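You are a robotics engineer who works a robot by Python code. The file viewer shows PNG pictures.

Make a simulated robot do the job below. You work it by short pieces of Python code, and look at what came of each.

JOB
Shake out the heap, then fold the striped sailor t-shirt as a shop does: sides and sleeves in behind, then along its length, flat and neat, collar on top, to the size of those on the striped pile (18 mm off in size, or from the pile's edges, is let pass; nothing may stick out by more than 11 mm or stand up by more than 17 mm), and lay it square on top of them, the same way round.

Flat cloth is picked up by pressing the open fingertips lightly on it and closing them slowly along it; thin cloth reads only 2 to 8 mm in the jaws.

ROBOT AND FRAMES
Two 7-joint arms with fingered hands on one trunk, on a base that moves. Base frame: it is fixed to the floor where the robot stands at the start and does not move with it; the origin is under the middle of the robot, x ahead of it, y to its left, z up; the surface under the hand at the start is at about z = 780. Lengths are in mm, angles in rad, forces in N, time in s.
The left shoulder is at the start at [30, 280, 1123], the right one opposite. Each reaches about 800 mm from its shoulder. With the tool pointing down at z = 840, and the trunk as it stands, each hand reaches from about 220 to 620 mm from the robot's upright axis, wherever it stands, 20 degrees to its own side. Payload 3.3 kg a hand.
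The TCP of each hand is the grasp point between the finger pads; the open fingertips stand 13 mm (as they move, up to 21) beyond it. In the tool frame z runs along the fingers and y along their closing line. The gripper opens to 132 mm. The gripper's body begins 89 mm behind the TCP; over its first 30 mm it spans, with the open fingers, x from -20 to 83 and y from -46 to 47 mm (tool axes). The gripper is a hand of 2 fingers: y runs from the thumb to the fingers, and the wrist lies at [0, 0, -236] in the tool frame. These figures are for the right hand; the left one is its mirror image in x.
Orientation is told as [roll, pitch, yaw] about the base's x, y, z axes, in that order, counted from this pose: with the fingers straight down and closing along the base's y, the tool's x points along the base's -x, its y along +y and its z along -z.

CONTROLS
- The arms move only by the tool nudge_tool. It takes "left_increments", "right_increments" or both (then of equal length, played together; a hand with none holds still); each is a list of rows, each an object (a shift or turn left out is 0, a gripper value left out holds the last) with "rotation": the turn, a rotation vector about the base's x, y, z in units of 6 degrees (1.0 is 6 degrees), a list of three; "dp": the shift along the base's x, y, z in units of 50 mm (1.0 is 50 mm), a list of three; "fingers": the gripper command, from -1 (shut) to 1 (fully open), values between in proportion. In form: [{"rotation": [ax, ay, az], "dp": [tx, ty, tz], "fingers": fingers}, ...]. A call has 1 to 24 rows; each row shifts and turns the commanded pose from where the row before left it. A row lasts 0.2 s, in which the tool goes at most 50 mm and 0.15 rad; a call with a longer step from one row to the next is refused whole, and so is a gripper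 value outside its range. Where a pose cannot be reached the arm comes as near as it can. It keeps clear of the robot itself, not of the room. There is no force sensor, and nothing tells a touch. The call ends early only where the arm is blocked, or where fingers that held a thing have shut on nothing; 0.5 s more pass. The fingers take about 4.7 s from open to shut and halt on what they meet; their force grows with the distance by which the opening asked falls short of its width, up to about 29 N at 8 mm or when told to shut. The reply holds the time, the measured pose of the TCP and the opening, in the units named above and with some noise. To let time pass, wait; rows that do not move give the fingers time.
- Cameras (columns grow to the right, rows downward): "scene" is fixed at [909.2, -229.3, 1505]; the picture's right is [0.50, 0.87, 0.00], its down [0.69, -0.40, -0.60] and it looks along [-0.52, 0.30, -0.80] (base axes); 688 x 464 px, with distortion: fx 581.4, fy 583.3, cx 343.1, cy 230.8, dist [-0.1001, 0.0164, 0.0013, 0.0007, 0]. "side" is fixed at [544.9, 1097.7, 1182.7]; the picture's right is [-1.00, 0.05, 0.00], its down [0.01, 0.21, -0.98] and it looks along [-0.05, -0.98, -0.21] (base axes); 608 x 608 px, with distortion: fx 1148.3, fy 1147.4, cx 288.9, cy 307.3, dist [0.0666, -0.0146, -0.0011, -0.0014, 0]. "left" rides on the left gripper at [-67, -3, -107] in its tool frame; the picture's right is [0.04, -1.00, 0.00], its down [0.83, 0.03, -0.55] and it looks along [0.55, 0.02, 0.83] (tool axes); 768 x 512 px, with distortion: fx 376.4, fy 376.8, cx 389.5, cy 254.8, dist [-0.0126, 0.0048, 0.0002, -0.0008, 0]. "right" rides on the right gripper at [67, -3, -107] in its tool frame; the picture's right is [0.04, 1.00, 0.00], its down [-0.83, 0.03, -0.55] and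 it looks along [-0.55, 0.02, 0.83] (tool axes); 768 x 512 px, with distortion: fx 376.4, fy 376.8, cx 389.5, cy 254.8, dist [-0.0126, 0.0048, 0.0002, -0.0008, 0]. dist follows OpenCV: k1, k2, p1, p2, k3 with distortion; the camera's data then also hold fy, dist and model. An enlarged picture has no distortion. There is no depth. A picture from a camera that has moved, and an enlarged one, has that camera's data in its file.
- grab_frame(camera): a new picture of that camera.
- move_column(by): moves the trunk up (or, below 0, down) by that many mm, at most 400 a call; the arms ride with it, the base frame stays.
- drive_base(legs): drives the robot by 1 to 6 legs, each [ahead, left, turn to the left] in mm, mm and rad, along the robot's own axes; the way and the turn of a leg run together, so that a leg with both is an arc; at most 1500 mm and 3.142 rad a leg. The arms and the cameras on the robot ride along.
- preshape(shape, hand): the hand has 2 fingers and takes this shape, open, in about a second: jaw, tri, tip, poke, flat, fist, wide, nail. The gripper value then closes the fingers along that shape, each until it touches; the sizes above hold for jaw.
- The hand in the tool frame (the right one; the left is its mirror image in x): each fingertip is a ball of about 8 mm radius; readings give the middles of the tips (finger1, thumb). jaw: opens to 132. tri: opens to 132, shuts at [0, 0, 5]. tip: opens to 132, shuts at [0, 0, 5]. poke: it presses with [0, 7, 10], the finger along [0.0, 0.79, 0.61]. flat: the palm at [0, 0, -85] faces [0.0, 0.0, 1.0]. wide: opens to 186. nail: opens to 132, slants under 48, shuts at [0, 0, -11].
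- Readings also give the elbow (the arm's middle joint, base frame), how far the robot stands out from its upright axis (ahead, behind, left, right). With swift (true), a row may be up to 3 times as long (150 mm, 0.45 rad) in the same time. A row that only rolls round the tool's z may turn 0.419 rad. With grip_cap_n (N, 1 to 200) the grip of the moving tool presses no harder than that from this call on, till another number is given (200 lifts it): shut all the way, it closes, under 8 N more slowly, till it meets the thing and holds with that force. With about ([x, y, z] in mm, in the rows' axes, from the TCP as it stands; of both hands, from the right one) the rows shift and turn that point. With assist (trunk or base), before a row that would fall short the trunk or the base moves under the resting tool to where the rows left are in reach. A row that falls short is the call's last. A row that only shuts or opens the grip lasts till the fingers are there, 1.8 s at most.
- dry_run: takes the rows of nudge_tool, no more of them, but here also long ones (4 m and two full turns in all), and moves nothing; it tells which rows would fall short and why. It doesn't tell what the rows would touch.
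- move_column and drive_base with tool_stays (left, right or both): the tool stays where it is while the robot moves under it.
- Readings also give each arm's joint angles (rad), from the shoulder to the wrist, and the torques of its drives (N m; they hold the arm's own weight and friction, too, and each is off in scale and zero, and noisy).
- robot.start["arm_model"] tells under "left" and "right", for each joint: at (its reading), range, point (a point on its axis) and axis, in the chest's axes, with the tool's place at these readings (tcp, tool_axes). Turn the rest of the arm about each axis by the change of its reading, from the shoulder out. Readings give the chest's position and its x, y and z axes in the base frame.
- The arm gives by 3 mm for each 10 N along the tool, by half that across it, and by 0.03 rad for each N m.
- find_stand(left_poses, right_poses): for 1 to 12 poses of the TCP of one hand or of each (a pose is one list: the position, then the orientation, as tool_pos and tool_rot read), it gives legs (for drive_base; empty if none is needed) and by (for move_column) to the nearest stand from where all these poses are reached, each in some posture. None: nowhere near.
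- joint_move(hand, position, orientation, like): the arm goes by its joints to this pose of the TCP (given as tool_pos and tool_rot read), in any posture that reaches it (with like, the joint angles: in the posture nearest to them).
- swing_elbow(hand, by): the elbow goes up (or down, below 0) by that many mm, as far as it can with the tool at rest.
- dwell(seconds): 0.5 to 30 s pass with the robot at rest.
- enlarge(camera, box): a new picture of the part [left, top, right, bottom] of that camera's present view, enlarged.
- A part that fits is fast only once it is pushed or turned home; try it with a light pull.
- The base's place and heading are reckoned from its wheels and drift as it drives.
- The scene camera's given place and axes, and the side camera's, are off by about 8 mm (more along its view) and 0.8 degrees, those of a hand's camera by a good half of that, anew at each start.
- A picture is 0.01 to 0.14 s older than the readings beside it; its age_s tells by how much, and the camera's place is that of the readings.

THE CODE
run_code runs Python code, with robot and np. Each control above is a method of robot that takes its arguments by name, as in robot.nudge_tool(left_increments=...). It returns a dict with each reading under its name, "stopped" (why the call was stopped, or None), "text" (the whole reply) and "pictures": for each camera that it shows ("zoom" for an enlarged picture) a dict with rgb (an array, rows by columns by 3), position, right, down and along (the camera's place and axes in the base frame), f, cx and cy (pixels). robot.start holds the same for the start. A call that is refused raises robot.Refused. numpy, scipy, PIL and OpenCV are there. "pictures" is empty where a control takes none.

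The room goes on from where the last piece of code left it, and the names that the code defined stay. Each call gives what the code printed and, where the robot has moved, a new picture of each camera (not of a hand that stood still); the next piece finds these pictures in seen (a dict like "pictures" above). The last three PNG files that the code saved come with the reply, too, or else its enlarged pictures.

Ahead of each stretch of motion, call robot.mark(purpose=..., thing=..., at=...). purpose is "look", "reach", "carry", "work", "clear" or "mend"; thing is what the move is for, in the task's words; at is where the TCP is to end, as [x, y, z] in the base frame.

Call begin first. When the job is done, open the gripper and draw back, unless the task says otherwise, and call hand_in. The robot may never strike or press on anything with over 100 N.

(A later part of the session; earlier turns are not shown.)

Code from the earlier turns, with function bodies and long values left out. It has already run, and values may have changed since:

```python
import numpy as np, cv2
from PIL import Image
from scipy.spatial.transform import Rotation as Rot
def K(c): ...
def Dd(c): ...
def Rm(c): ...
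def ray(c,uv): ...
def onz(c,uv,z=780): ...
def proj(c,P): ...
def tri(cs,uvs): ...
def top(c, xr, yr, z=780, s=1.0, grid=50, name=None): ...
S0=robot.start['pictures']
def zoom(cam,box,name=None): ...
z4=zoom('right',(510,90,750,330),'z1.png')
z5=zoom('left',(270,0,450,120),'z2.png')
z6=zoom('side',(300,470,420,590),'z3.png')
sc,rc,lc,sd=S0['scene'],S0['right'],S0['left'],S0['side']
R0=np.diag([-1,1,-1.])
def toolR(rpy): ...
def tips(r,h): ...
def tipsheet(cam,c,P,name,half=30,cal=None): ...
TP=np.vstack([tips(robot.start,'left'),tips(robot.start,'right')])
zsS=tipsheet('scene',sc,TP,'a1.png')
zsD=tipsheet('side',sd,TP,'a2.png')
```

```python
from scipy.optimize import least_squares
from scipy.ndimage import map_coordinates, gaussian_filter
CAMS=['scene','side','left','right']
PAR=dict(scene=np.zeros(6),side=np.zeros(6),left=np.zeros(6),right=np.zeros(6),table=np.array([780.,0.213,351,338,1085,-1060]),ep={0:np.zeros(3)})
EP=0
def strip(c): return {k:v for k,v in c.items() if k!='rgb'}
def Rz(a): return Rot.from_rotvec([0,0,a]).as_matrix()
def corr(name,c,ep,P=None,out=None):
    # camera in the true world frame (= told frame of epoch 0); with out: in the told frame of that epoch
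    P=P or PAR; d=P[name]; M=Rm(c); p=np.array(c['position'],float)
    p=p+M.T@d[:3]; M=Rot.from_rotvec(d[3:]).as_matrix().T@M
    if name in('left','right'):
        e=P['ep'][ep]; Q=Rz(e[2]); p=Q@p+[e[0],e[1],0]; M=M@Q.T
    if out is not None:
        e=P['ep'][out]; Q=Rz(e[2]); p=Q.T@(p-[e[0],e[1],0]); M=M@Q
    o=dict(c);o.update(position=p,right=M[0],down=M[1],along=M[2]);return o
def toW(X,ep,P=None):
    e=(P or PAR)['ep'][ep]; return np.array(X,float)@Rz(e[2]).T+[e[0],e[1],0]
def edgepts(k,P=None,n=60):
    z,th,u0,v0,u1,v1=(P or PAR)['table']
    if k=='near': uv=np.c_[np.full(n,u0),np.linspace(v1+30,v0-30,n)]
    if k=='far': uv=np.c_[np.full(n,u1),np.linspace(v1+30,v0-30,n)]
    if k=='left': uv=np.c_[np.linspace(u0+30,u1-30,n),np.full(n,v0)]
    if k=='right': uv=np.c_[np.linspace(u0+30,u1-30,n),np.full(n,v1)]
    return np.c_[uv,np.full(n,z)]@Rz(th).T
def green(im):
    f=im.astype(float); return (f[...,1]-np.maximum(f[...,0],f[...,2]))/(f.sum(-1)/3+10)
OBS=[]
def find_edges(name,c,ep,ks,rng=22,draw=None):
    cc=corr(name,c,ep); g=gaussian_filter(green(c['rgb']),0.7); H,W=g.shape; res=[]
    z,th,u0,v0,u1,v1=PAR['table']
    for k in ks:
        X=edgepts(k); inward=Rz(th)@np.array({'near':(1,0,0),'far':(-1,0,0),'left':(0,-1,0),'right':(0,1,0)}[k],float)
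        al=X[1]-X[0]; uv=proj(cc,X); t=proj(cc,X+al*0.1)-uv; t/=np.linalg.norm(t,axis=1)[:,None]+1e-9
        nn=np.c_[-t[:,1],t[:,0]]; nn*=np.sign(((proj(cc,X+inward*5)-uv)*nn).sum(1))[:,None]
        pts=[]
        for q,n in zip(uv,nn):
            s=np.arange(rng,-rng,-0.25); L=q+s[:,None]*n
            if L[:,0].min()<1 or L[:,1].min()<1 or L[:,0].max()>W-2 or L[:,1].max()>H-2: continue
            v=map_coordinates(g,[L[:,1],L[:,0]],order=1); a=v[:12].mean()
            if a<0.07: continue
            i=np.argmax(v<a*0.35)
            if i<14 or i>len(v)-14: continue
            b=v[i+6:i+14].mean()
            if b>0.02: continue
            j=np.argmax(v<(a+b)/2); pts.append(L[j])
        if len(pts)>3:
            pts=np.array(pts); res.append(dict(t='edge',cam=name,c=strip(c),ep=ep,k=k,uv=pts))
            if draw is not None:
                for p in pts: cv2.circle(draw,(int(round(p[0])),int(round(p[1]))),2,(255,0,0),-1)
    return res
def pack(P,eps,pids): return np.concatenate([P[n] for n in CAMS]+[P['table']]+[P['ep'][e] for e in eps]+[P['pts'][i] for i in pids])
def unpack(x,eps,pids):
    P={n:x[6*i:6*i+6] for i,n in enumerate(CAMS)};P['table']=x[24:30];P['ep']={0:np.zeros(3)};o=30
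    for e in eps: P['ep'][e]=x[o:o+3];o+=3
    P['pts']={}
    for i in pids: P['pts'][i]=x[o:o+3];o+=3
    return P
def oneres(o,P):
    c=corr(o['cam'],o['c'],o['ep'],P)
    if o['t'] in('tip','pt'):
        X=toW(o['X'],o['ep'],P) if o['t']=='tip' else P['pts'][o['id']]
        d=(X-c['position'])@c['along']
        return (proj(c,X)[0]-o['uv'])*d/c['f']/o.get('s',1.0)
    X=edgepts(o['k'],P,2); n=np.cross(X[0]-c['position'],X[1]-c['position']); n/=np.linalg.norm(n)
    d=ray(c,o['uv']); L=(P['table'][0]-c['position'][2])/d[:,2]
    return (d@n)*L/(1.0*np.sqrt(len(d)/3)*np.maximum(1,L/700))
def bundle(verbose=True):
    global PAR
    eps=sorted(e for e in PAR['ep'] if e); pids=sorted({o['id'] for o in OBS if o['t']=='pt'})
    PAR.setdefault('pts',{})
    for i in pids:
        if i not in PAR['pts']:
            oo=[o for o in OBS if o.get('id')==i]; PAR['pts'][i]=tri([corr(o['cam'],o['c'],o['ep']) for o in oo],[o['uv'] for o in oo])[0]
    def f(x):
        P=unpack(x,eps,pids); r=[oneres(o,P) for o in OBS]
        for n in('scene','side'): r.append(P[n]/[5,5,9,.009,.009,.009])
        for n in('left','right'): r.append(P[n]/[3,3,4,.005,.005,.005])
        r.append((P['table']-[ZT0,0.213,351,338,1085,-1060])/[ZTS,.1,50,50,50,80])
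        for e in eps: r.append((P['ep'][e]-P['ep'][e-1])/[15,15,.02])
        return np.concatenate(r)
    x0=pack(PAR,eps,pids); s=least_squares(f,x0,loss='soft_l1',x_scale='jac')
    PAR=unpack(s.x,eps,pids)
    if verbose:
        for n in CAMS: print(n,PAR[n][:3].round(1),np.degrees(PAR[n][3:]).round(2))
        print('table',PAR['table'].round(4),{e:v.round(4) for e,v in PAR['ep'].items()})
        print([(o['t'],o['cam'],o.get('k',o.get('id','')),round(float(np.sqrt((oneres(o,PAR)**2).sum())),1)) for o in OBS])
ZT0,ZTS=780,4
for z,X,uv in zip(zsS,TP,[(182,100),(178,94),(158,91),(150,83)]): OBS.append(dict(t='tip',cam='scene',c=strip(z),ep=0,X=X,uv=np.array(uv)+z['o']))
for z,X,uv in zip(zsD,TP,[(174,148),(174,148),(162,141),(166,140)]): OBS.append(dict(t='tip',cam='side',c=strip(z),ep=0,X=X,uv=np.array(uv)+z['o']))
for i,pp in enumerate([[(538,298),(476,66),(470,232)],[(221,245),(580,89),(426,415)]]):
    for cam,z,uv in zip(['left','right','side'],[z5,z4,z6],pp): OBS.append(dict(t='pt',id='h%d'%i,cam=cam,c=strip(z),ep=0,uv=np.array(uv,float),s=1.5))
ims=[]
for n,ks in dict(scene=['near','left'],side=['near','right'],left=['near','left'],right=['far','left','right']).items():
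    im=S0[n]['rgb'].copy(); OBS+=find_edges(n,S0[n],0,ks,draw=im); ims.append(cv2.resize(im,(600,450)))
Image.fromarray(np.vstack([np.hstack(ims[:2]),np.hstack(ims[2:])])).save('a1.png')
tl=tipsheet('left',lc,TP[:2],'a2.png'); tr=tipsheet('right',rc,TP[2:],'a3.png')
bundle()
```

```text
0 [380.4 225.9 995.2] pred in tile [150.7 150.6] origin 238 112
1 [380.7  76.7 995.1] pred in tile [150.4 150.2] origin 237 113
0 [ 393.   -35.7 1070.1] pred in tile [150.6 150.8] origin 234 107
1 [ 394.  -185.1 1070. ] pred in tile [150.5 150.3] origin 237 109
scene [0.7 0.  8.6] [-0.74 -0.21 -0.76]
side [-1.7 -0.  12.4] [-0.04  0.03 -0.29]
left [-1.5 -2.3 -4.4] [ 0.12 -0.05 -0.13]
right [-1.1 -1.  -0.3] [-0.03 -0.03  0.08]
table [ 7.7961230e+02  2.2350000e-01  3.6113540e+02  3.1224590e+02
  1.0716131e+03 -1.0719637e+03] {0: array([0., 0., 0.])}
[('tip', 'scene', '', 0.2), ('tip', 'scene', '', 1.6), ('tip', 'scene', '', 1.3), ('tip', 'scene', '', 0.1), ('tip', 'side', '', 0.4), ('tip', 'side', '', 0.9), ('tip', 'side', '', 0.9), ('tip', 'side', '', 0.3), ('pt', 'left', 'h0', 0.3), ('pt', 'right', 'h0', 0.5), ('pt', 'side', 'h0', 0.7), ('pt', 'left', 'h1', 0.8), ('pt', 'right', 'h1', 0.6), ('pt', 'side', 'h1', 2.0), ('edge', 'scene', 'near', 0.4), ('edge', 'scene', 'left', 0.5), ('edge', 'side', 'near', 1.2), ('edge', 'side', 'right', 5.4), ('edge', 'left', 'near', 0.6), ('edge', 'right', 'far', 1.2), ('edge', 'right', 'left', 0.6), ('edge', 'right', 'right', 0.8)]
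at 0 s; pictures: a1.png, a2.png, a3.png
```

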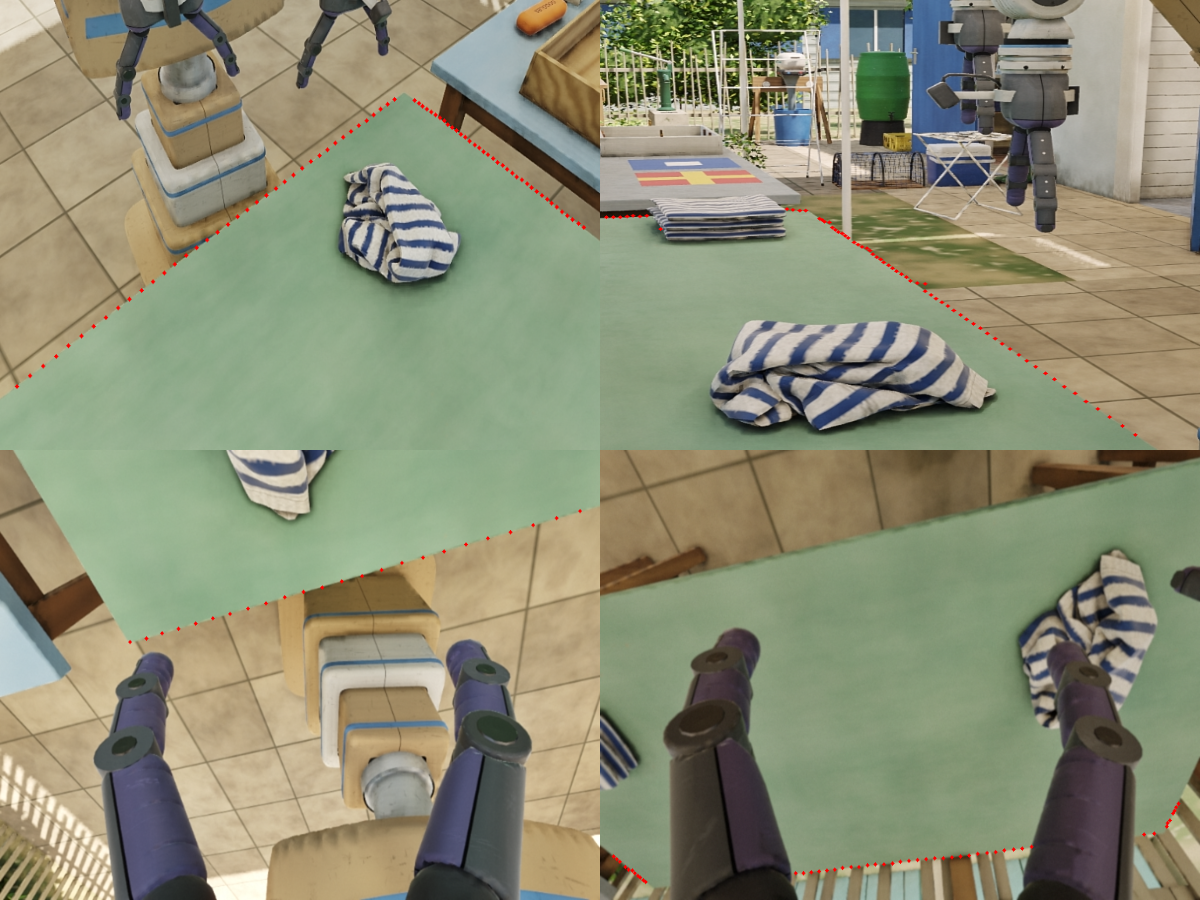

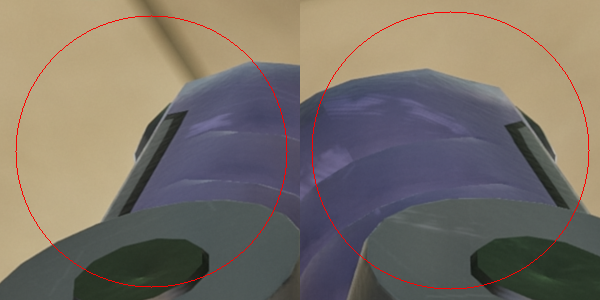

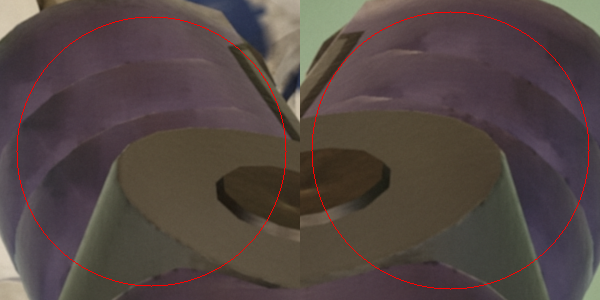

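```python
tiles=[];ZH={}
for h in('left','right'):
    for i,X in enumerate(tips(robot.start,h)):
        u,v=proj(S0[h],X)[0]; z=zoom(h,(int(u)-96,int(v)-64,int(u)+96,int(v)+64)); ZH[h,i]=(z,X)
        im=z['rgb'].copy(); zz=corr(h,z,0); q=proj(zz,X)[0]; d=(X-zz['position'])@zz['along']
        cv2.circle(im,(int(q[0]),int(q[1])),int(8*z['f']/d),(255,0,0),1); print(h,i,q,8*z['f']/d)
        tiles.append(im[56:456,184:584])
Image.fromarray(np.vstack([np.hstack(tiles[:2]),np.hstack(tiles[2:])])).save('a1.png')
```

```text
left 0 [433.16811062 286.30176225] 87.63078852269733
left 1 [375.29431641 293.04836499] 89.38629703286325
right 0 [394.54250756 269.03514624] 89.98160755811391
right 1 [401.81111774 269.01161218] 92.2629983611783
at 0 s; pictures: a1.png
```

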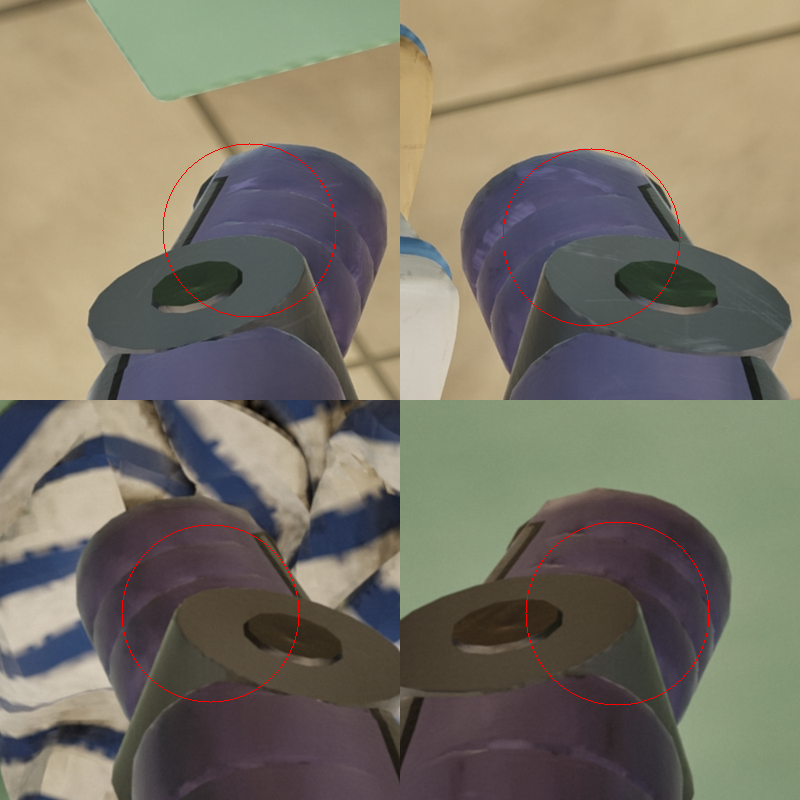

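```python
for o in OBS:
    if o['t']=='edge' and o['cam']=='side' and o['k']=='right': o['uv']=o['uv'][(o['uv'][:,0]<45)|(o['uv'][:,0]>192)]
for (h,i),uv in {('left',0):(296,233),('left',1):(152,238),('right',0):(167,185),('right',1):(240,180)}.items():
    z,X=ZH[h,i]; X=X+np.array([0,-3.5 if i==0 else 3.5,0])
    OBS.append(dict(t='tip',cam=h,c=strip(z),ep=0,X=X,uv=np.array(uv)+[184,56],s=0.8))
OBS+=find_edges('left',lc,0,['left'])
bundle()
TH=float(PAR['table'][1])   # table frame T: u ahead across the table, v to the left along it
def T2B(X):
    e=PAR['ep'][EP]; return (np.array(X,float)@Rz(TH).T-[e[0],e[1],0])@Rz(e[2])
def B2T(X): return toW(X,EP)@Rz(TH)
def RT2B(R): return Rz(TH-PAR['ep'][EP][2])@R
def RB2T(R): return Rz(TH-PAR['ep'][EP][2]).T@R
def camT(name,c,ep=None):
    o=corr(name,c,EP if ep is None else ep); Q=Rz(TH)
    for k in('position','right','down','along'): o[k]=np.array(o[k])@Q
    return o
def grab(name):
    c=robot.grab_frame(camera=name)['pictures'][name]; o=camT(name,c); o['raw']=c; o['ep']=EP; return o
def zT(name,box,fn=None):
    c=zoom(name,[int(b) for b in box],fn); o=camT(name,c); o['raw']=c; o['ep']=EP; return o
LAST=robot.start; LOG=[]
def poseT(h,r=None):
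    r=r or LAST; return B2T(r[h+'_tool_pos']),RB2T(toolR(r[h+'_tool_rot']))
def ori(yaw,tilt=0,tdir=0):
    # degrees; yaw about z, then the fingers lean by tilt so that they point toward the heading tdir
    a=np.radians(tdir); ax=np.array([np.sin(a),-np.cos(a),0])
    return Rot.from_rotvec(ax*np.radians(tilt)).as_matrix()@Rz(np.radians(yaw))@R0
def show(r=None):
    r=r or LAST
    print('t',r['time'],'stopped',r['stopped'],'base',r['robot x, y, heading'],'chestT',B2T(r['chest position']).round(0))
    for h in('left','right'):
        p,R=poseT(h,r); print(' ',h,p.round(1),'rpy',np.degrees(Rot.from_matrix(R@R0).as_euler('xyz')).round(1),'w',r[h+'_grip_width'],r[h+'_fingertips'],'q',r[h+'_joint angles'],'elb',B2T(r[h+'_elbow']).round(0))
def keep(r):
    global LAST; LAST=r; LOG.append({k:v for k,v in r.items() if k!='pictures'}); return r
def mark(p,thing,at): robot.mark(purpose=p,thing=thing,at=[float(x) for x in T2B(at).round(0)])
for n in('scene','right','side'): top(camT(n,S0[n],0),(300,1100),(-1100,350),s=0.75,grid=100,name='t_%s.png'%n)
print('hem',[ (PAR['pts'][i]@Rz(TH)).round(1) for i in PAR['pts']])
```

```text
scene [ 2.3 -0.4  7.9] [-0.79 -0.34 -0.76]
side [-1.7  0.  13. ] [-0.04  0.04 -0.31]
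left [-1.5 -2.3 -5.4] [ 0.13 -0.2  -0.2 ]
right [-0.1  1.8  0.7] [ 0.15 -0.03 -0.  ]
table [ 7.8130350e+02  2.2410000e-01  3.6235950e+02  3.0859540e+02
  1.0667261e+03 -1.0648536e+03] {0: array([0., 0., 0.])}
[('tip', 'scene', '', 0.5), ('tip', 'scene', '', 1.5), ('tip', 'scene', '', 1.3), ('tip', 'scene', '', 0.2), ('tip', 'side', '', 0.4), ('tip', 'side', '', 0.9), ('tip', 'side', '', 1.0), ('tip', 'side', '', 0.3), ('pt', 'left', 'h0', 0.4), ('pt', 'right', 'h0', 0.9), ('pt', 'side', 'h0', 1.2), ('pt', 'left', 'h1', 0.8), ('pt', 'right', 'h1', 0.4), ('pt', 'side', 'h1', 1.5), ('edge', 'scene', 'near', 0.5), ('edge', 'scene', 'left', 0.6), ('edge', 'side', 'near', 1.2), ('edge', 'side', 'right', 0.5), ('edge', 'left', 'near', 0.6), ('edge', 'right', 'far', 1.3), ('edge', 'right', 'left', 0.7), ('edge', 'right', 'right', 0.8), ('tip', 'left', '', 0.5), ('tip', 'left', '', 0.3), ('tip', 'right', '', 0.1), ('tip', 'right', '', 0.5), ('edge', 'left', 'left', 0.5)]
hem [array([433.8,  51.6, 789.6]), array([457.6, 106.6, 783.1])]
at 0 s; pictures: t_scene.png, t_right.png, t_side.png
```

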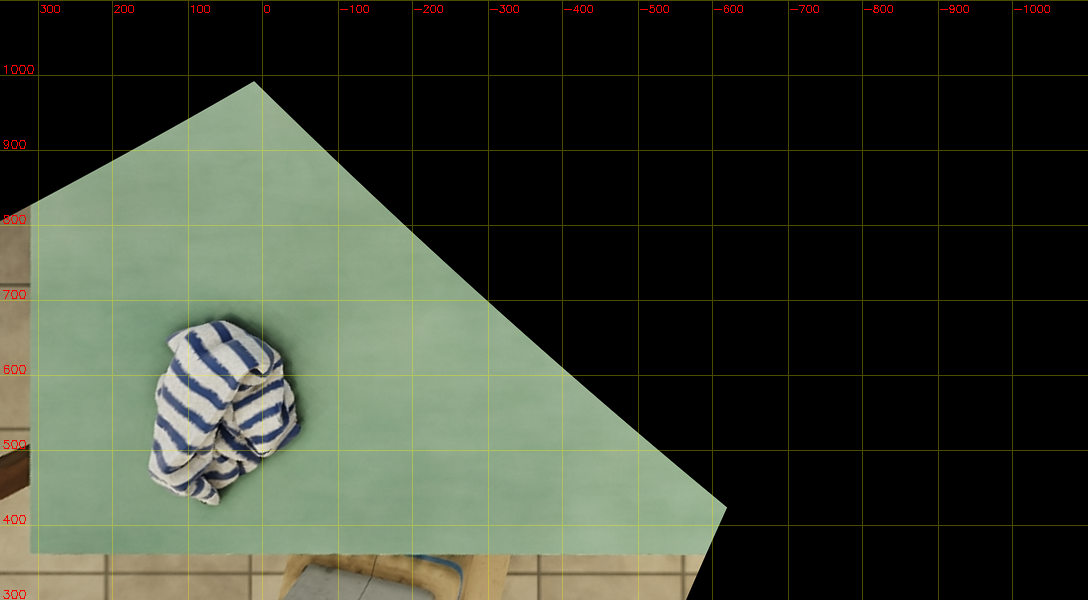

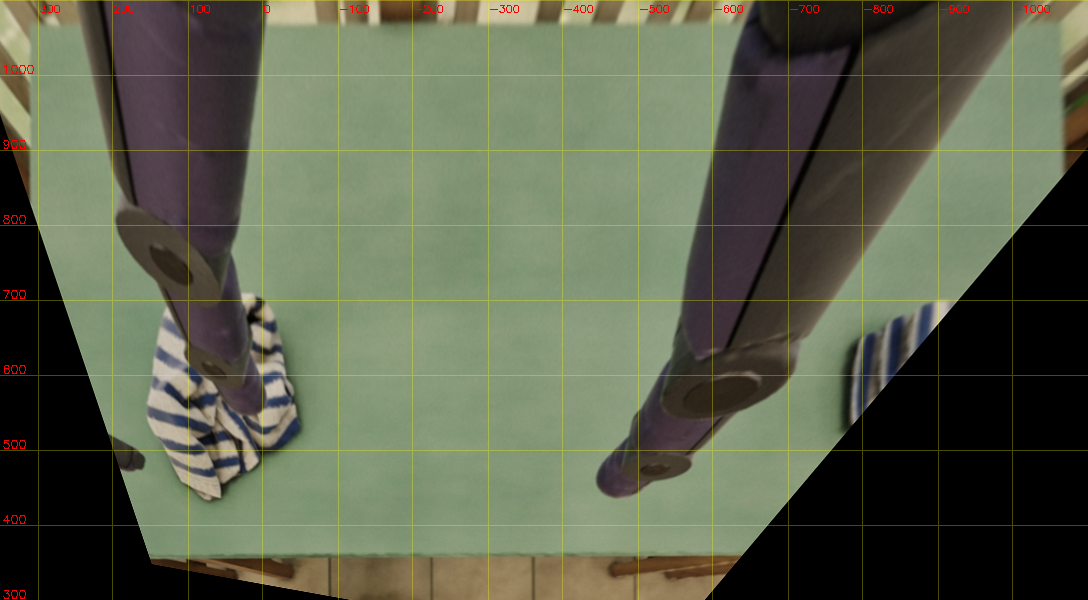

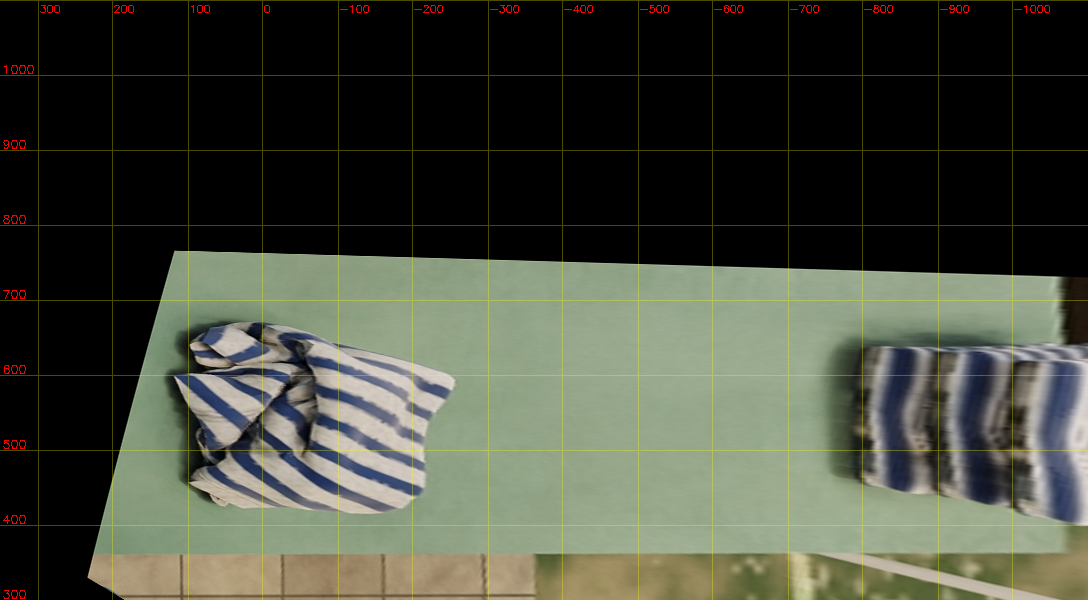

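```python
def baseT():
    x,y,a=LAST['robot x, y, heading']; p=B2T([x,y,0]); return np.array([p[0],p[1],a+PAR['ep'][EP][2]-TH])
def leg_to(u,v,a=0):
    b=baseT(); d=Rz(-b[2])@np.array([u-b[0],v-b[1],0]); t=a-b[2]
    V=np.eye(2) if abs(t)<1e-6 else np.array([[np.sin(t),-(1-np.cos(t))],[1-np.cos(t),np.sin(t)]])/t
    s=np.linalg.solve(V,d[:2]); return [float(s[0]),float(s[1]),float(t)]
def newep():
    global EP
    PAR['ep'][EP+1]=PAR['ep'][EP].copy(); EP+=1
lg=leg_to(130,-20); print(lg)
mark('reach','striped t-shirt heap',[510,130,1000])
r=keep(robot.drive_base(legs=[lg])); newep(); print(r['text']); show(); print(baseT())
```

```text
[132.42007299042353, -2.6031835402908747, 0.22113713096311766]
time: 1.9
left_tool_pos: [466.7, 242.1, 999.7]
left_tool_rot: [0.0, 0.004, 0.216]
left_grip_width: 131.7
left_shape: jaw
left_fingertips: [[0.1, 74.0, 5.0], [-0.2, -75.2, 5.1]]
left_joint angles: [2.417, 0.232, -2.007, 1.721, -1.229, 0.73, -1.7]
left_joint torques: [12.08, 1.26, 3.34, -2.06, -0.12, -0.1, 0.1]
left_elbow: [294.0, 378.0, 1322.0]
right_tool_pos: [536.8, -11.0, 1075.0]
right_tool_rot: [-0.002, 0.003, 0.22]
right_grip_width: 131.7
right_shape: jaw
right_fingertips: [[0.7, 74.8, 5.1], [0.0, -74.6, 5.4]]
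right_joint angles: [2.601, -0.028, -2.182, 1.37, -1.215, 1.077, 1.278]
right_joint torques: [10.66, 3.5, 2.59, -4.02, 0.04, -0.02, 0.02]
right_elbow: [382.0, -187.0, 1355.0]
trunk travel left (down, up): [-405.0, 356.0]
robot x, y, heading: [129.6, 14.3, 0.216]
stands out: [470.0, 310.0, 390.0, 340.0]
chest position: [142.5, 15.2, 1123.3]
chest axes: [[0.9749, 0.2159, -0.0539], [-0.2162, 0.9763, -0.0004], [0.0526, 0.012, 0.9985]]
t 1.9 stopped None base [129.6, 14.3, 0.216] chestT [ 142.  -17. 1123.]
  left [508.8 132.3 999.7] rpy [ 0.   0.2 -0.5] w 131.7 [[0.1, 74.0, 5.0], [-0.2, -75.2, 5.1]] q [2.417, 0.232, -2.007, 1.721, -1.229, 0.73, -1.7] elb [ 371.  303. 1322.]
  right [ 520.9 -130.  1075. ] rpy [-0.1  0.2 -0.2] w 131.7 [[0.7, 74.8, 5.1], [0.0, -74.6, 5.4]] q [2.601, -0.028, -2.182, 1.37, -1.215, 1.077, 1.278] elb [ 331. -267. 1355.]
[ 1.29536611e+02 -1.48632612e+01 -8.13713096e-03]
at 2 s; pictures: scene, right, left, side
```

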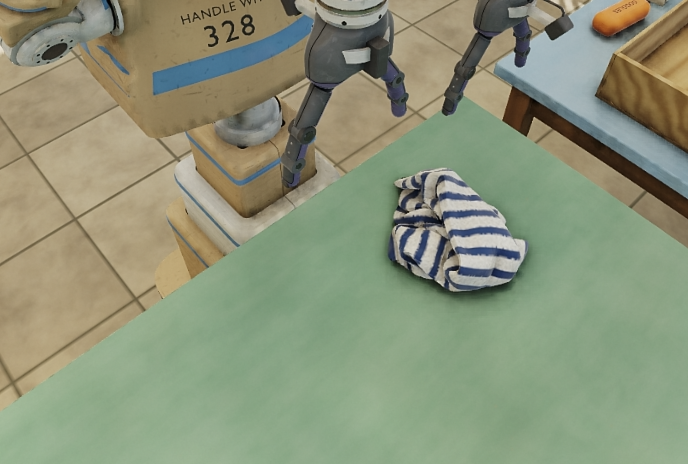

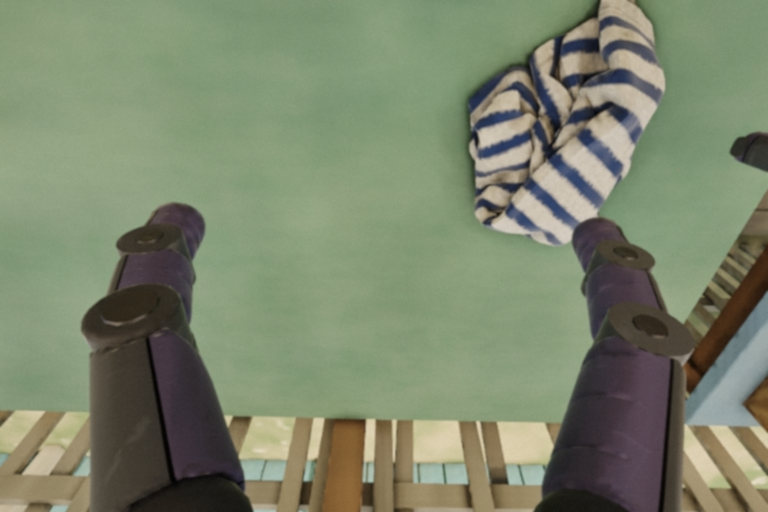

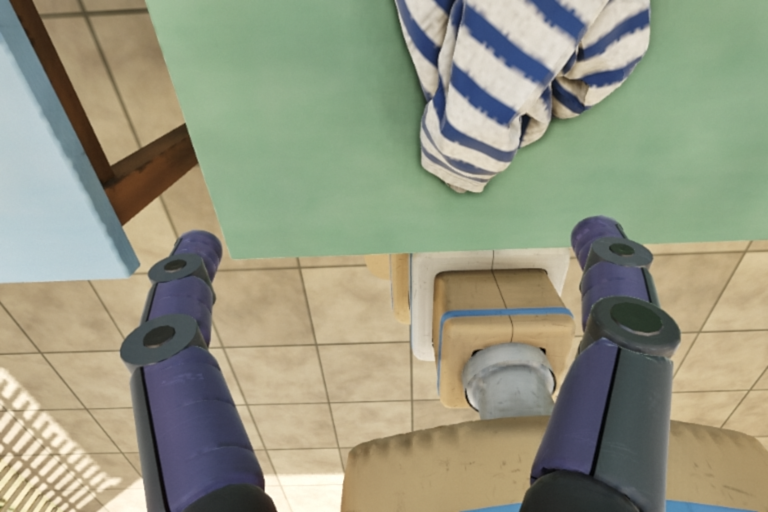

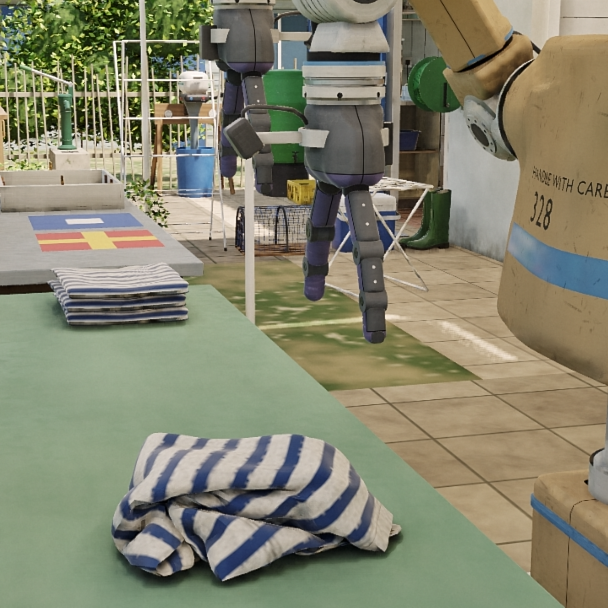

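```python
S1=dict(seen)
OBS+=find_edges('left',S1['left'],1,['near','left'],rng=12)
OBS+=find_edges('right',S1['right'],1,['far','left'],rng=12)
bundle(False)
TP=np.vstack([tips(LAST,'left'),tips(LAST,'right')])
zsS=tipsheet('scene',corr('scene',S1['scene'],1,out=1),TP,'a1.png',cal=lambda z:corr('scene',z,1,out=1))
zl=zT('left',(380,0,680,200),'z1.png')
zr=zT('right',(380,0,760,250),'z2.png')
print(PAR['ep'])
```

```text
0 [450.7 314.4 994.7] pred in tile [150.1 150. ] origin 195 85
1 [483.  168.7 994.6] pred in tile [150.9 150.4] origin 196 85
2 [ 519.8   61.8 1069.8] pred in tile [150.5 150. ] origin 195 84
3 [ 553.1  -83.8 1069.7] pred in tile [150.3 150.2] origin 198 84
{0: array([0., 0., 0.]), 1: array([-2.18238391e+00, -6.12962893e-01, -1.33215194e-04])}
at 2 s; pictures: a1.png, z1.png, z2.png
```

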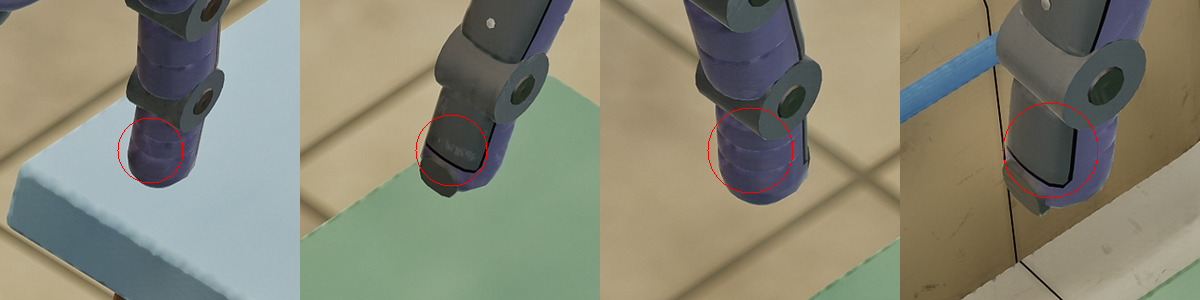

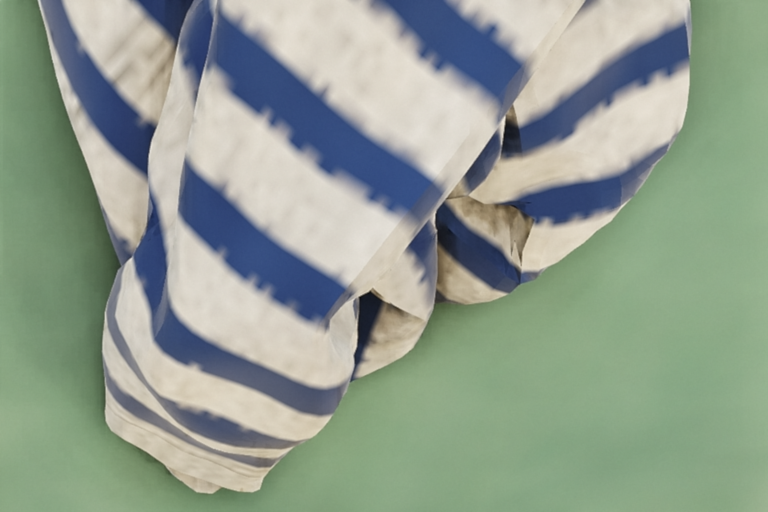

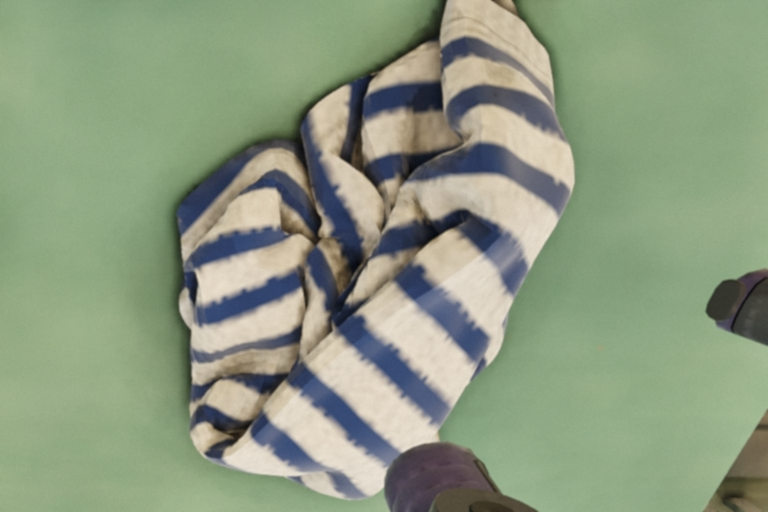

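```python
for z,X,uv in zip(zsS,TP,[(161,156),(158,160),(162,163),(158,161)]): OBS.append(dict(t='tip',cam='scene',c=strip(z),ep=1,X=X,uv=np.array(uv)+z['o']))
bundle(False); print(PAR['scene'],PAR['table'],PAR['ep'])
from scipy.spatial.transform import Slerp
from scipy.interpolate import PchipInterpolator
HH=('left','right')
CMD={}; GW={'left':132.,'right':132.}
def sync(hs=HH):
    for h in hs: CMD[h]=(np.array(LAST[h+'_tool_pos'],float),toolR(LAST[h+'_tool_rot']))
def cmdT(h): return B2T(CMD[h][0]),RB2T(CMD[h][1])
sync()
def ease(n,a=0.25):
    t=(np.arange(n)+0.5)/n; v=np.minimum(1,np.minimum(t,1-t)/a+0.15); s=np.cumsum(v); return s/s[-1]
def path(h,wps,n=None,v=42,w=0.135,gw=None,gfrom=0.0,start=None,tt=None):
    # wps: list of (p,R or None) in T; gives poses row by row along a smooth curve
    p0,Rq=start or cmdT(h); Ps=[np.array(p0,float)];Rs=[Rq]
    for p,R in wps: Ps.append(np.array(p,float));Rs.append(Rs[-1] if R is None else R)
    Ps=np.array(Ps);RR=Rot.from_matrix(np.array(Rs))
    seg=np.maximum(np.linalg.norm(np.diff(Ps,axis=0),axis=1)/v,(RR[1:]*RR[:-1].inv()).magnitude()/w)+1e-3
    t=np.r_[0,np.cumsum(seg)]; tot=t[-1]; t/=tot
    if tt is not None: t=np.array(tt,float)
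    fp=PchipInterpolator(t,Ps); fr=Slerp(t,RR); m=n or max(2,int(np.ceil(tot*1.2)))
    while True:
        s=np.clip(ease(m),0,1); P=fp(s); Q=fr(s)
        dp=np.linalg.norm(np.diff(np.vstack([Ps[0],P]),axis=0),axis=1).max(); Q2=Rot.concatenate([RR[:1],Q]); dr=(Q2[1:]*Q2[:-1].inv()).magnitude().max()
        if n or (dp<=min(49,v*1.15) and dr<=0.148): break
        m+=1
    return [(P[i],Q[i].as_matrix(),(gw if (gw is not None and i>=gfrom*m) else None)) for i in range(m)]
def both(lw,rw,lg=None,rg=None,n=None,**k):
    n=n or max(len(path('left',lw,**k)),len(path('right',rw,**k)))
    return dict(left=path('left',lw,n=n,gw=lg,**k),right=path('right',rw,n=n,gw=rg,**k))
def torows(h,seq,st=None):
    p,R=st or CMD[h]; rows=[]
    for P,Q,g in seq:
        P=T2B(P);Q=RT2B(Q)
        row=dict(dp=[float(x) for x in (P-p)/50],rotation=[float(x) for x in Rot.from_matrix(Q@R.T).as_rotvec()/np.radians(6)])
        if g is not None: row['fingers']=float(np.clip(g/66-1,-1,1))
        rows.append(row);p,R=P,Q
    return rows,(p,R)
def dry(**seqs):
    n=max(len(s) for s in seqs.values()); idx=np.unique(np.linspace(0,n-1,min(n,24)).round().astype(int)); a={}
    for h,s in seqs.items(): a[h+'_increments']=torows(h,[s[min(i,len(s)-1)] for i in idx])[0]
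    r=robot.dry_run(**a); return r['text']
def play(left=None,right=None,quiet=False,**kw):
    seqs={h:s for h,s in(('left',left),('right',right)) if s}; n=max(len(s) for s in seqs.values())
    for h in seqs: seqs[h]=list(seqs[h])+[(seqs[h][-1][0],seqs[h][-1][1],None)]*(n-len(seqs[h]))
    k=int(np.ceil(n/24)); cuts=np.linspace(0,n,k+1).round().astype(int)
    for a,b in zip(cuts[:-1],cuts[1:]):
        args={};end={}
        for h,s in seqs.items(): args[h+'_increments'],end[h]=torows(h,s[a:b])
        r=keep(robot.nudge_tool(**args,**kw)); CMD.update(end)
        if r['stopped']: print('STOPPED',r['stopped'],r['text'].split('\n')[0]); sync(); break
    if not quiet:
        show()
        for h in seqs: print('  err',h,(poseT(h)[0]-cmdT(h)[0]).round(1))
    return r
def hold(h,n,g=None): p,R=cmdT(h); return [(p,R,g)]*n
S=path('left',[((448,58,870),ori(-24))],v=20,gw=50)
print(len(S),dry(left=S))
mark('reach','hem of the striped t-shirt',[448,58,790])
r=play(left=S)
print(r['text'])
```

```text
[ 1.58779902e+00 -3.86391767e+00  8.67758865e+00 -1.76069225e-02
 -4.81403541e-03 -1.57470846e-02] [ 7.79325279e+02  2.24622291e-01  3.61537415e+02  3.10650244e+02
  1.06970932e+03 -1.06815771e+03] {0: array([0., 0., 0.]), 1: array([-8.34729772e-01,  2.20603025e-01, -4.40770190e-04])}
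10 every row is in reach
left fingertips at the last pose, as now bent (base frame): [[438.0, 228.0, 866.0], [409.0, 82.0, 866.0]]
t 5.0 stopped None base [129.3, 14.2, 0.216] chestT [ 141.  -17. 1123.]
  left [447.   57.3 871.8] rpy [  0.1  -0.1 -23.7] w 50.0 [[-0.1, 32.9, 5.1], [-0.2, -33.4, 4.9]] q [2.143, 0.04, -1.96, 1.946, -1.047, 0.353, -1.651] elb [ 417.  247. 1260.]
  right [ 519.3 -130.3 1075.3] rpy [-0.1  0.2 -0.4] w 131.7 [[0.7, 74.8, 5.1], [0.0, -74.6, 5.4]] q [2.601, -0.028, -2.18, 1.37, -1.215, 1.077, 1.278] elb [ 330. -267. 1355.]
  err left [-1.  -0.7  1.8]
time: 5.0
left_tool_pos: [423.8, 155.2, 871.8]
left_tool_rot: [0.002, -0.002, -0.189]
left_grip_width: 50.0
left_shape: jaw
left_fingertips: [[-0.1, 32.9, 5.1], [-0.2, -33.4, 4.9]]
left_joint angles: [2.143, 0.04, -1.96, 1.946, -1.047, 0.353, -1.651]
left_joint torques: [12.36, 2.89, 3.71, -1.04, -0.15, -0.02, 0.03]
left_elbow: [352.0, 333.0, 1260.0]
right_tool_pos: [536.1, -11.6, 1075.3]
right_tool_rot: [-0.002, 0.003, 0.218]
right_grip_width: 131.7
right_shape: jaw
right_fingertips: [[0.7, 74.8, 5.1], [0.0, -74.6, 5.4]]
right_joint angles: [2.601, -0.028, -2.18, 1.37, -1.215, 1.077, 1.278]
right_joint torques: [10.73, 3.69, 2.37, -4.14, 0.04, 0.02, -0.03]
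right_elbow: [382.0, -187.0, 1355.0]
left joints allow a turn about the tool's z of: [1.396, -4.712]
trunk travel left (down, up): [-405.0, 356.0]
robot x, y, heading: [129.3, 14.2, 0.216]
stands out: [440.0, 310.0, 340.0, 340.0]
chest position: [141.8, 14.6, 1123.3]
chest axes: [[0.975, 0.2157, -0.0536], [-0.216, 0.9764, 0.0], [0.0523, 0.0116, 0.9986]]
at 5 s; pictures: scene, left, side
```

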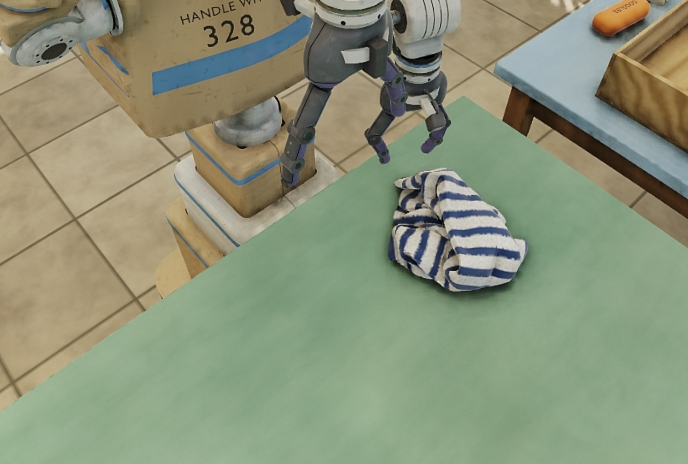

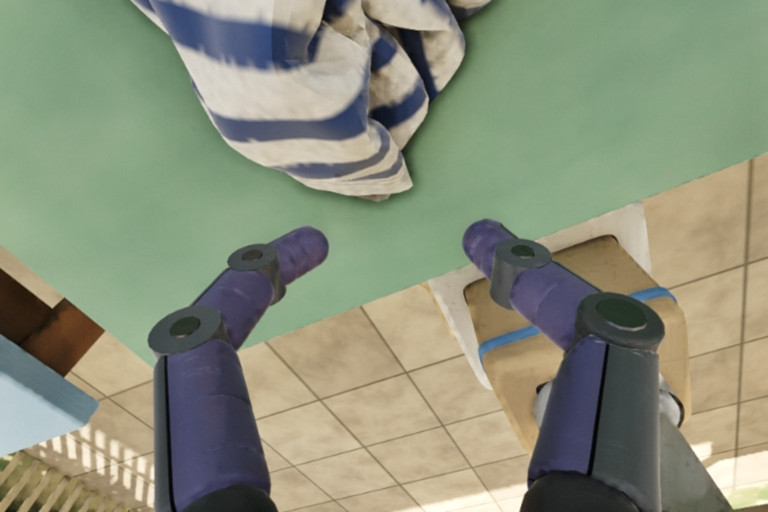

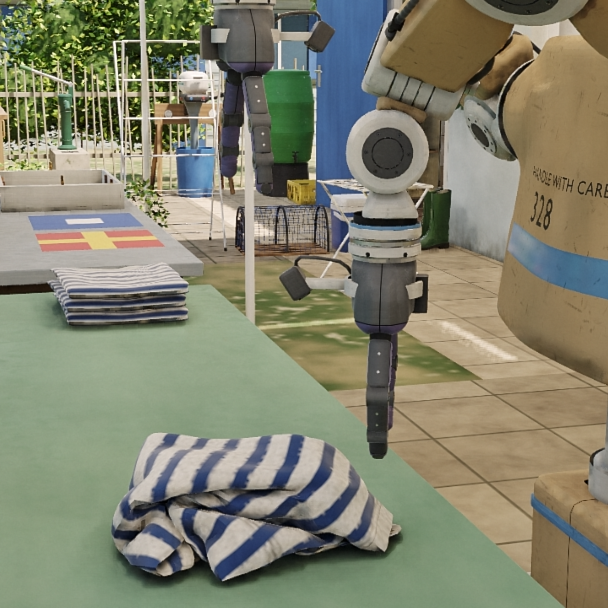

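```python
zl=zT('left',(270,100,480,240))
im=zl['rgb'].copy()
for i in PAR['pts']:
    X=PAR['pts'][i]@Rz(TH); print(X,proj(zl,X)); q=proj(zl,X)[0]; cv2.circle(im,(int(q[0]),int(q[1])),5,(255,0,0),1)
R=ori(-24)
for s in(-33,33):
    X=np.array([450,60,788])+R[:,1]*s; q=proj(zl,X)[0]; cv2.circle(im,(int(q[0]),int(q[1])),int(8*zl['f']/((X-zl['position'])@zl['along'])),(255,255,0),1)
Image.fromarray(im).save('a1.png')
zr=zT('side',(320,400,440,580),'a2.png')
```

```text
[433.58656901  52.02059837 789.1424603 ] [[519.10305112 311.47792283]]
[457.56680239 107.12013469 782.62674763] [[130.70546861 309.41928388]]
at 5 s; pictures: a1.png, a2.png
```

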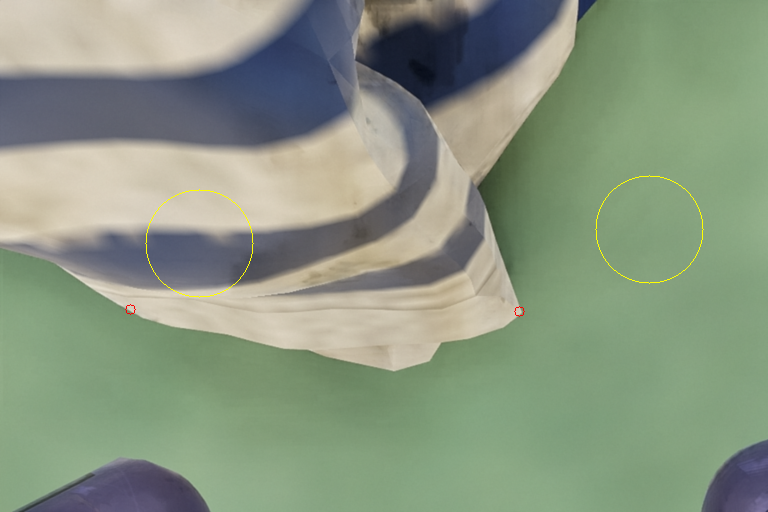

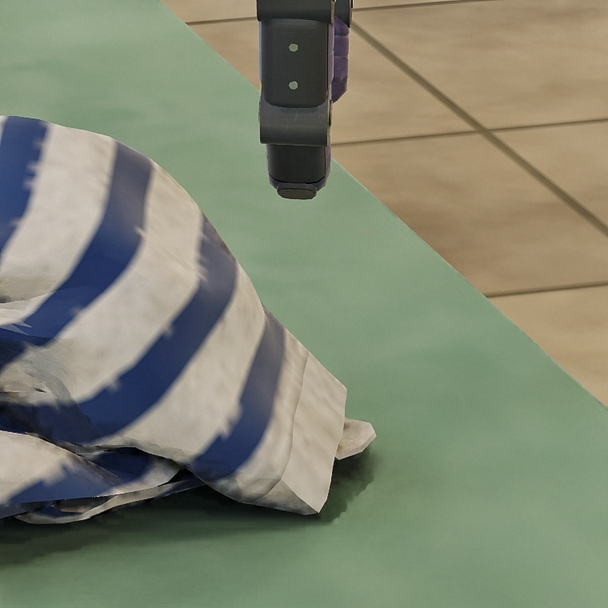

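```python
S=path('left',[((450,57,793),None)],v=18)
S+=[(S[-1][0],S[-1][1],None)]
r=play(left=S); print(r['left_joint torques'])
r=play(left=hold('left',2,0)); print(r['left_joint torques'])
```

```text
t 6.7 stopped None base [129.3, 14.2, 0.216] chestT [ 140.  -17. 1124.]
  left [448.5  56.5 795.6] rpy [  0.4  -0.1 -23.6] w 51.1 [[-0.1, 32.9, 5.1], [-0.2, -33.4, 4.9]] q [1.97, -0.03, -2.096, 1.885, -0.97, 0.173, -1.674] elb [ 436.  228. 1210.]
  right [ 519.1 -130.5 1075.3] rpy [-0.1  0.1 -0.4] w 131.7 [[0.7, 74.8, 5.1], [0.0, -74.6, 5.4]] q [2.601, -0.028, -2.18, 1.372, -1.215, 1.075, 1.279] elb [ 330. -267. 1356.]
  err left [-1.5 -0.5  2.6]
[11.21, 1.26, 2.97, -0.06, 0.12, 0.06, 0.08]
t 9.7 stopped None base [129.3, 14.2, 0.216] chestT [ 141.  -17. 1123.]
  left [448.3  56.3 794.8] rpy [  0.2  -0.1 -23.6] w 11.5 [[0.0, 20.7, 3.1], [-0.8, 3.8, 1.5]] q [1.969, -0.026, -2.096, 1.887, -0.969, 0.169, -1.676] elb [ 436.  229. 1209.]
  right [ 519.4 -130.3 1075.3] rpy [-0.1  0.2 -0.4] w 131.7 [[0.7, 74.8, 5.1], [0.0, -74.6, 5.4]] q [2.601, -0.028, -2.18, 1.372, -1.215, 1.075, 1.279] elb [ 330. -267. 1356.]
  err left [-1.7 -0.7  1.8]
[12.17, 2.27, 3.55, -0.25, 0.03, -0.07, 0.04]
at 10 s; pictures: scene, left, side
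```

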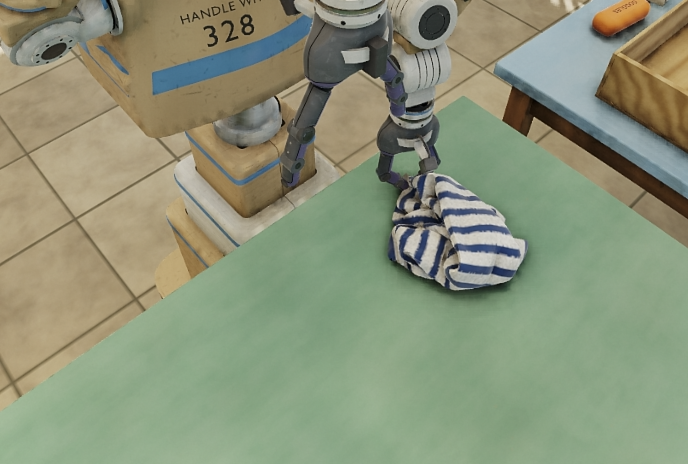

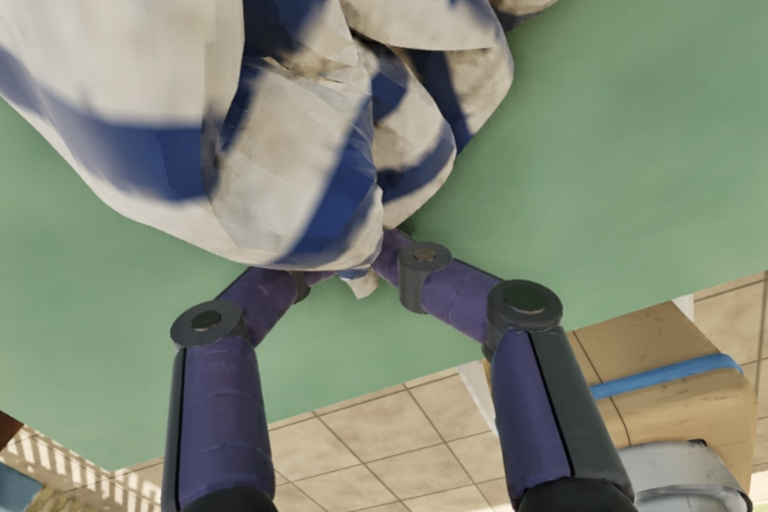

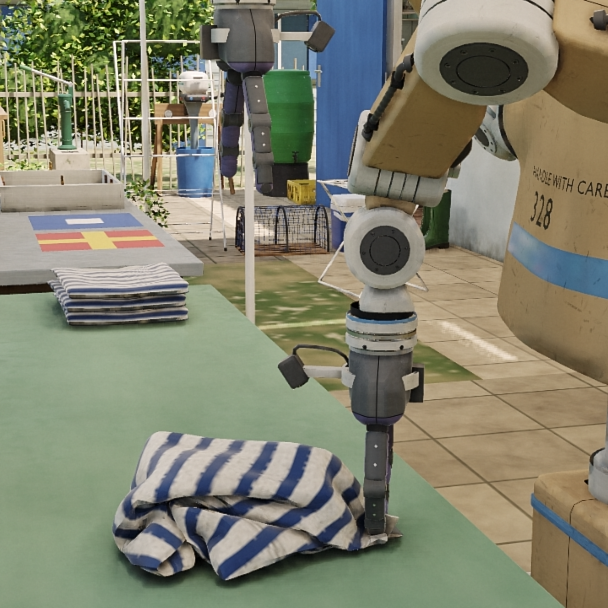

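```python
S=path('left',[((470,65,900),ori(-24)),((545,100,1200),ori(0))],v=36)
print(len(S),dry(left=S))
mark('work','shake out the heap',[545,100,1400])
r=play(left=S)
```

```text
15 left hand would fall short: row 13, 14, 15 (row 13: joint 3 at its end (1 is at the shoulder); short by 30.0 mm and 0.035 rad; another posture of the arm reaches the last pose; with assist the robot looks for a place from which the rows are in reach)
left fingertips at the last pose, as now bent (base frame): [[504.0, 238.0, 1198.0], [508.0, 222.0, 1200.0]]
t 12.8 stopped None base [129.3, 14.2, 0.216] chestT [ 141.  -17. 1123.]
  left [ 526.6   90.3 1147.3] rpy [-0.1 -0.3 -4.4] w 11.1 [[0.0, 20.7, 3.1], [0.1, 4.0, 2.0]] q [2.756, -0.241, -2.548, 1.101, -1.098, 1.504, -2.107] elb [ 297.  178. 1366.]
  right [ 519.4 -130.2 1075.2] rpy [-0.1  0.2 -0.4] w 131.7 [[0.7, 74.8, 5.1], [0.0, -74.6, 5.4]] q [2.601, -0.03, -2.18, 1.37, -1.215, 1.077, 1.278] elb [ 330. -267. 1355.]
  err left [-18.4  -9.7 -52.7]
at 13 s; pictures: scene, left, side
```

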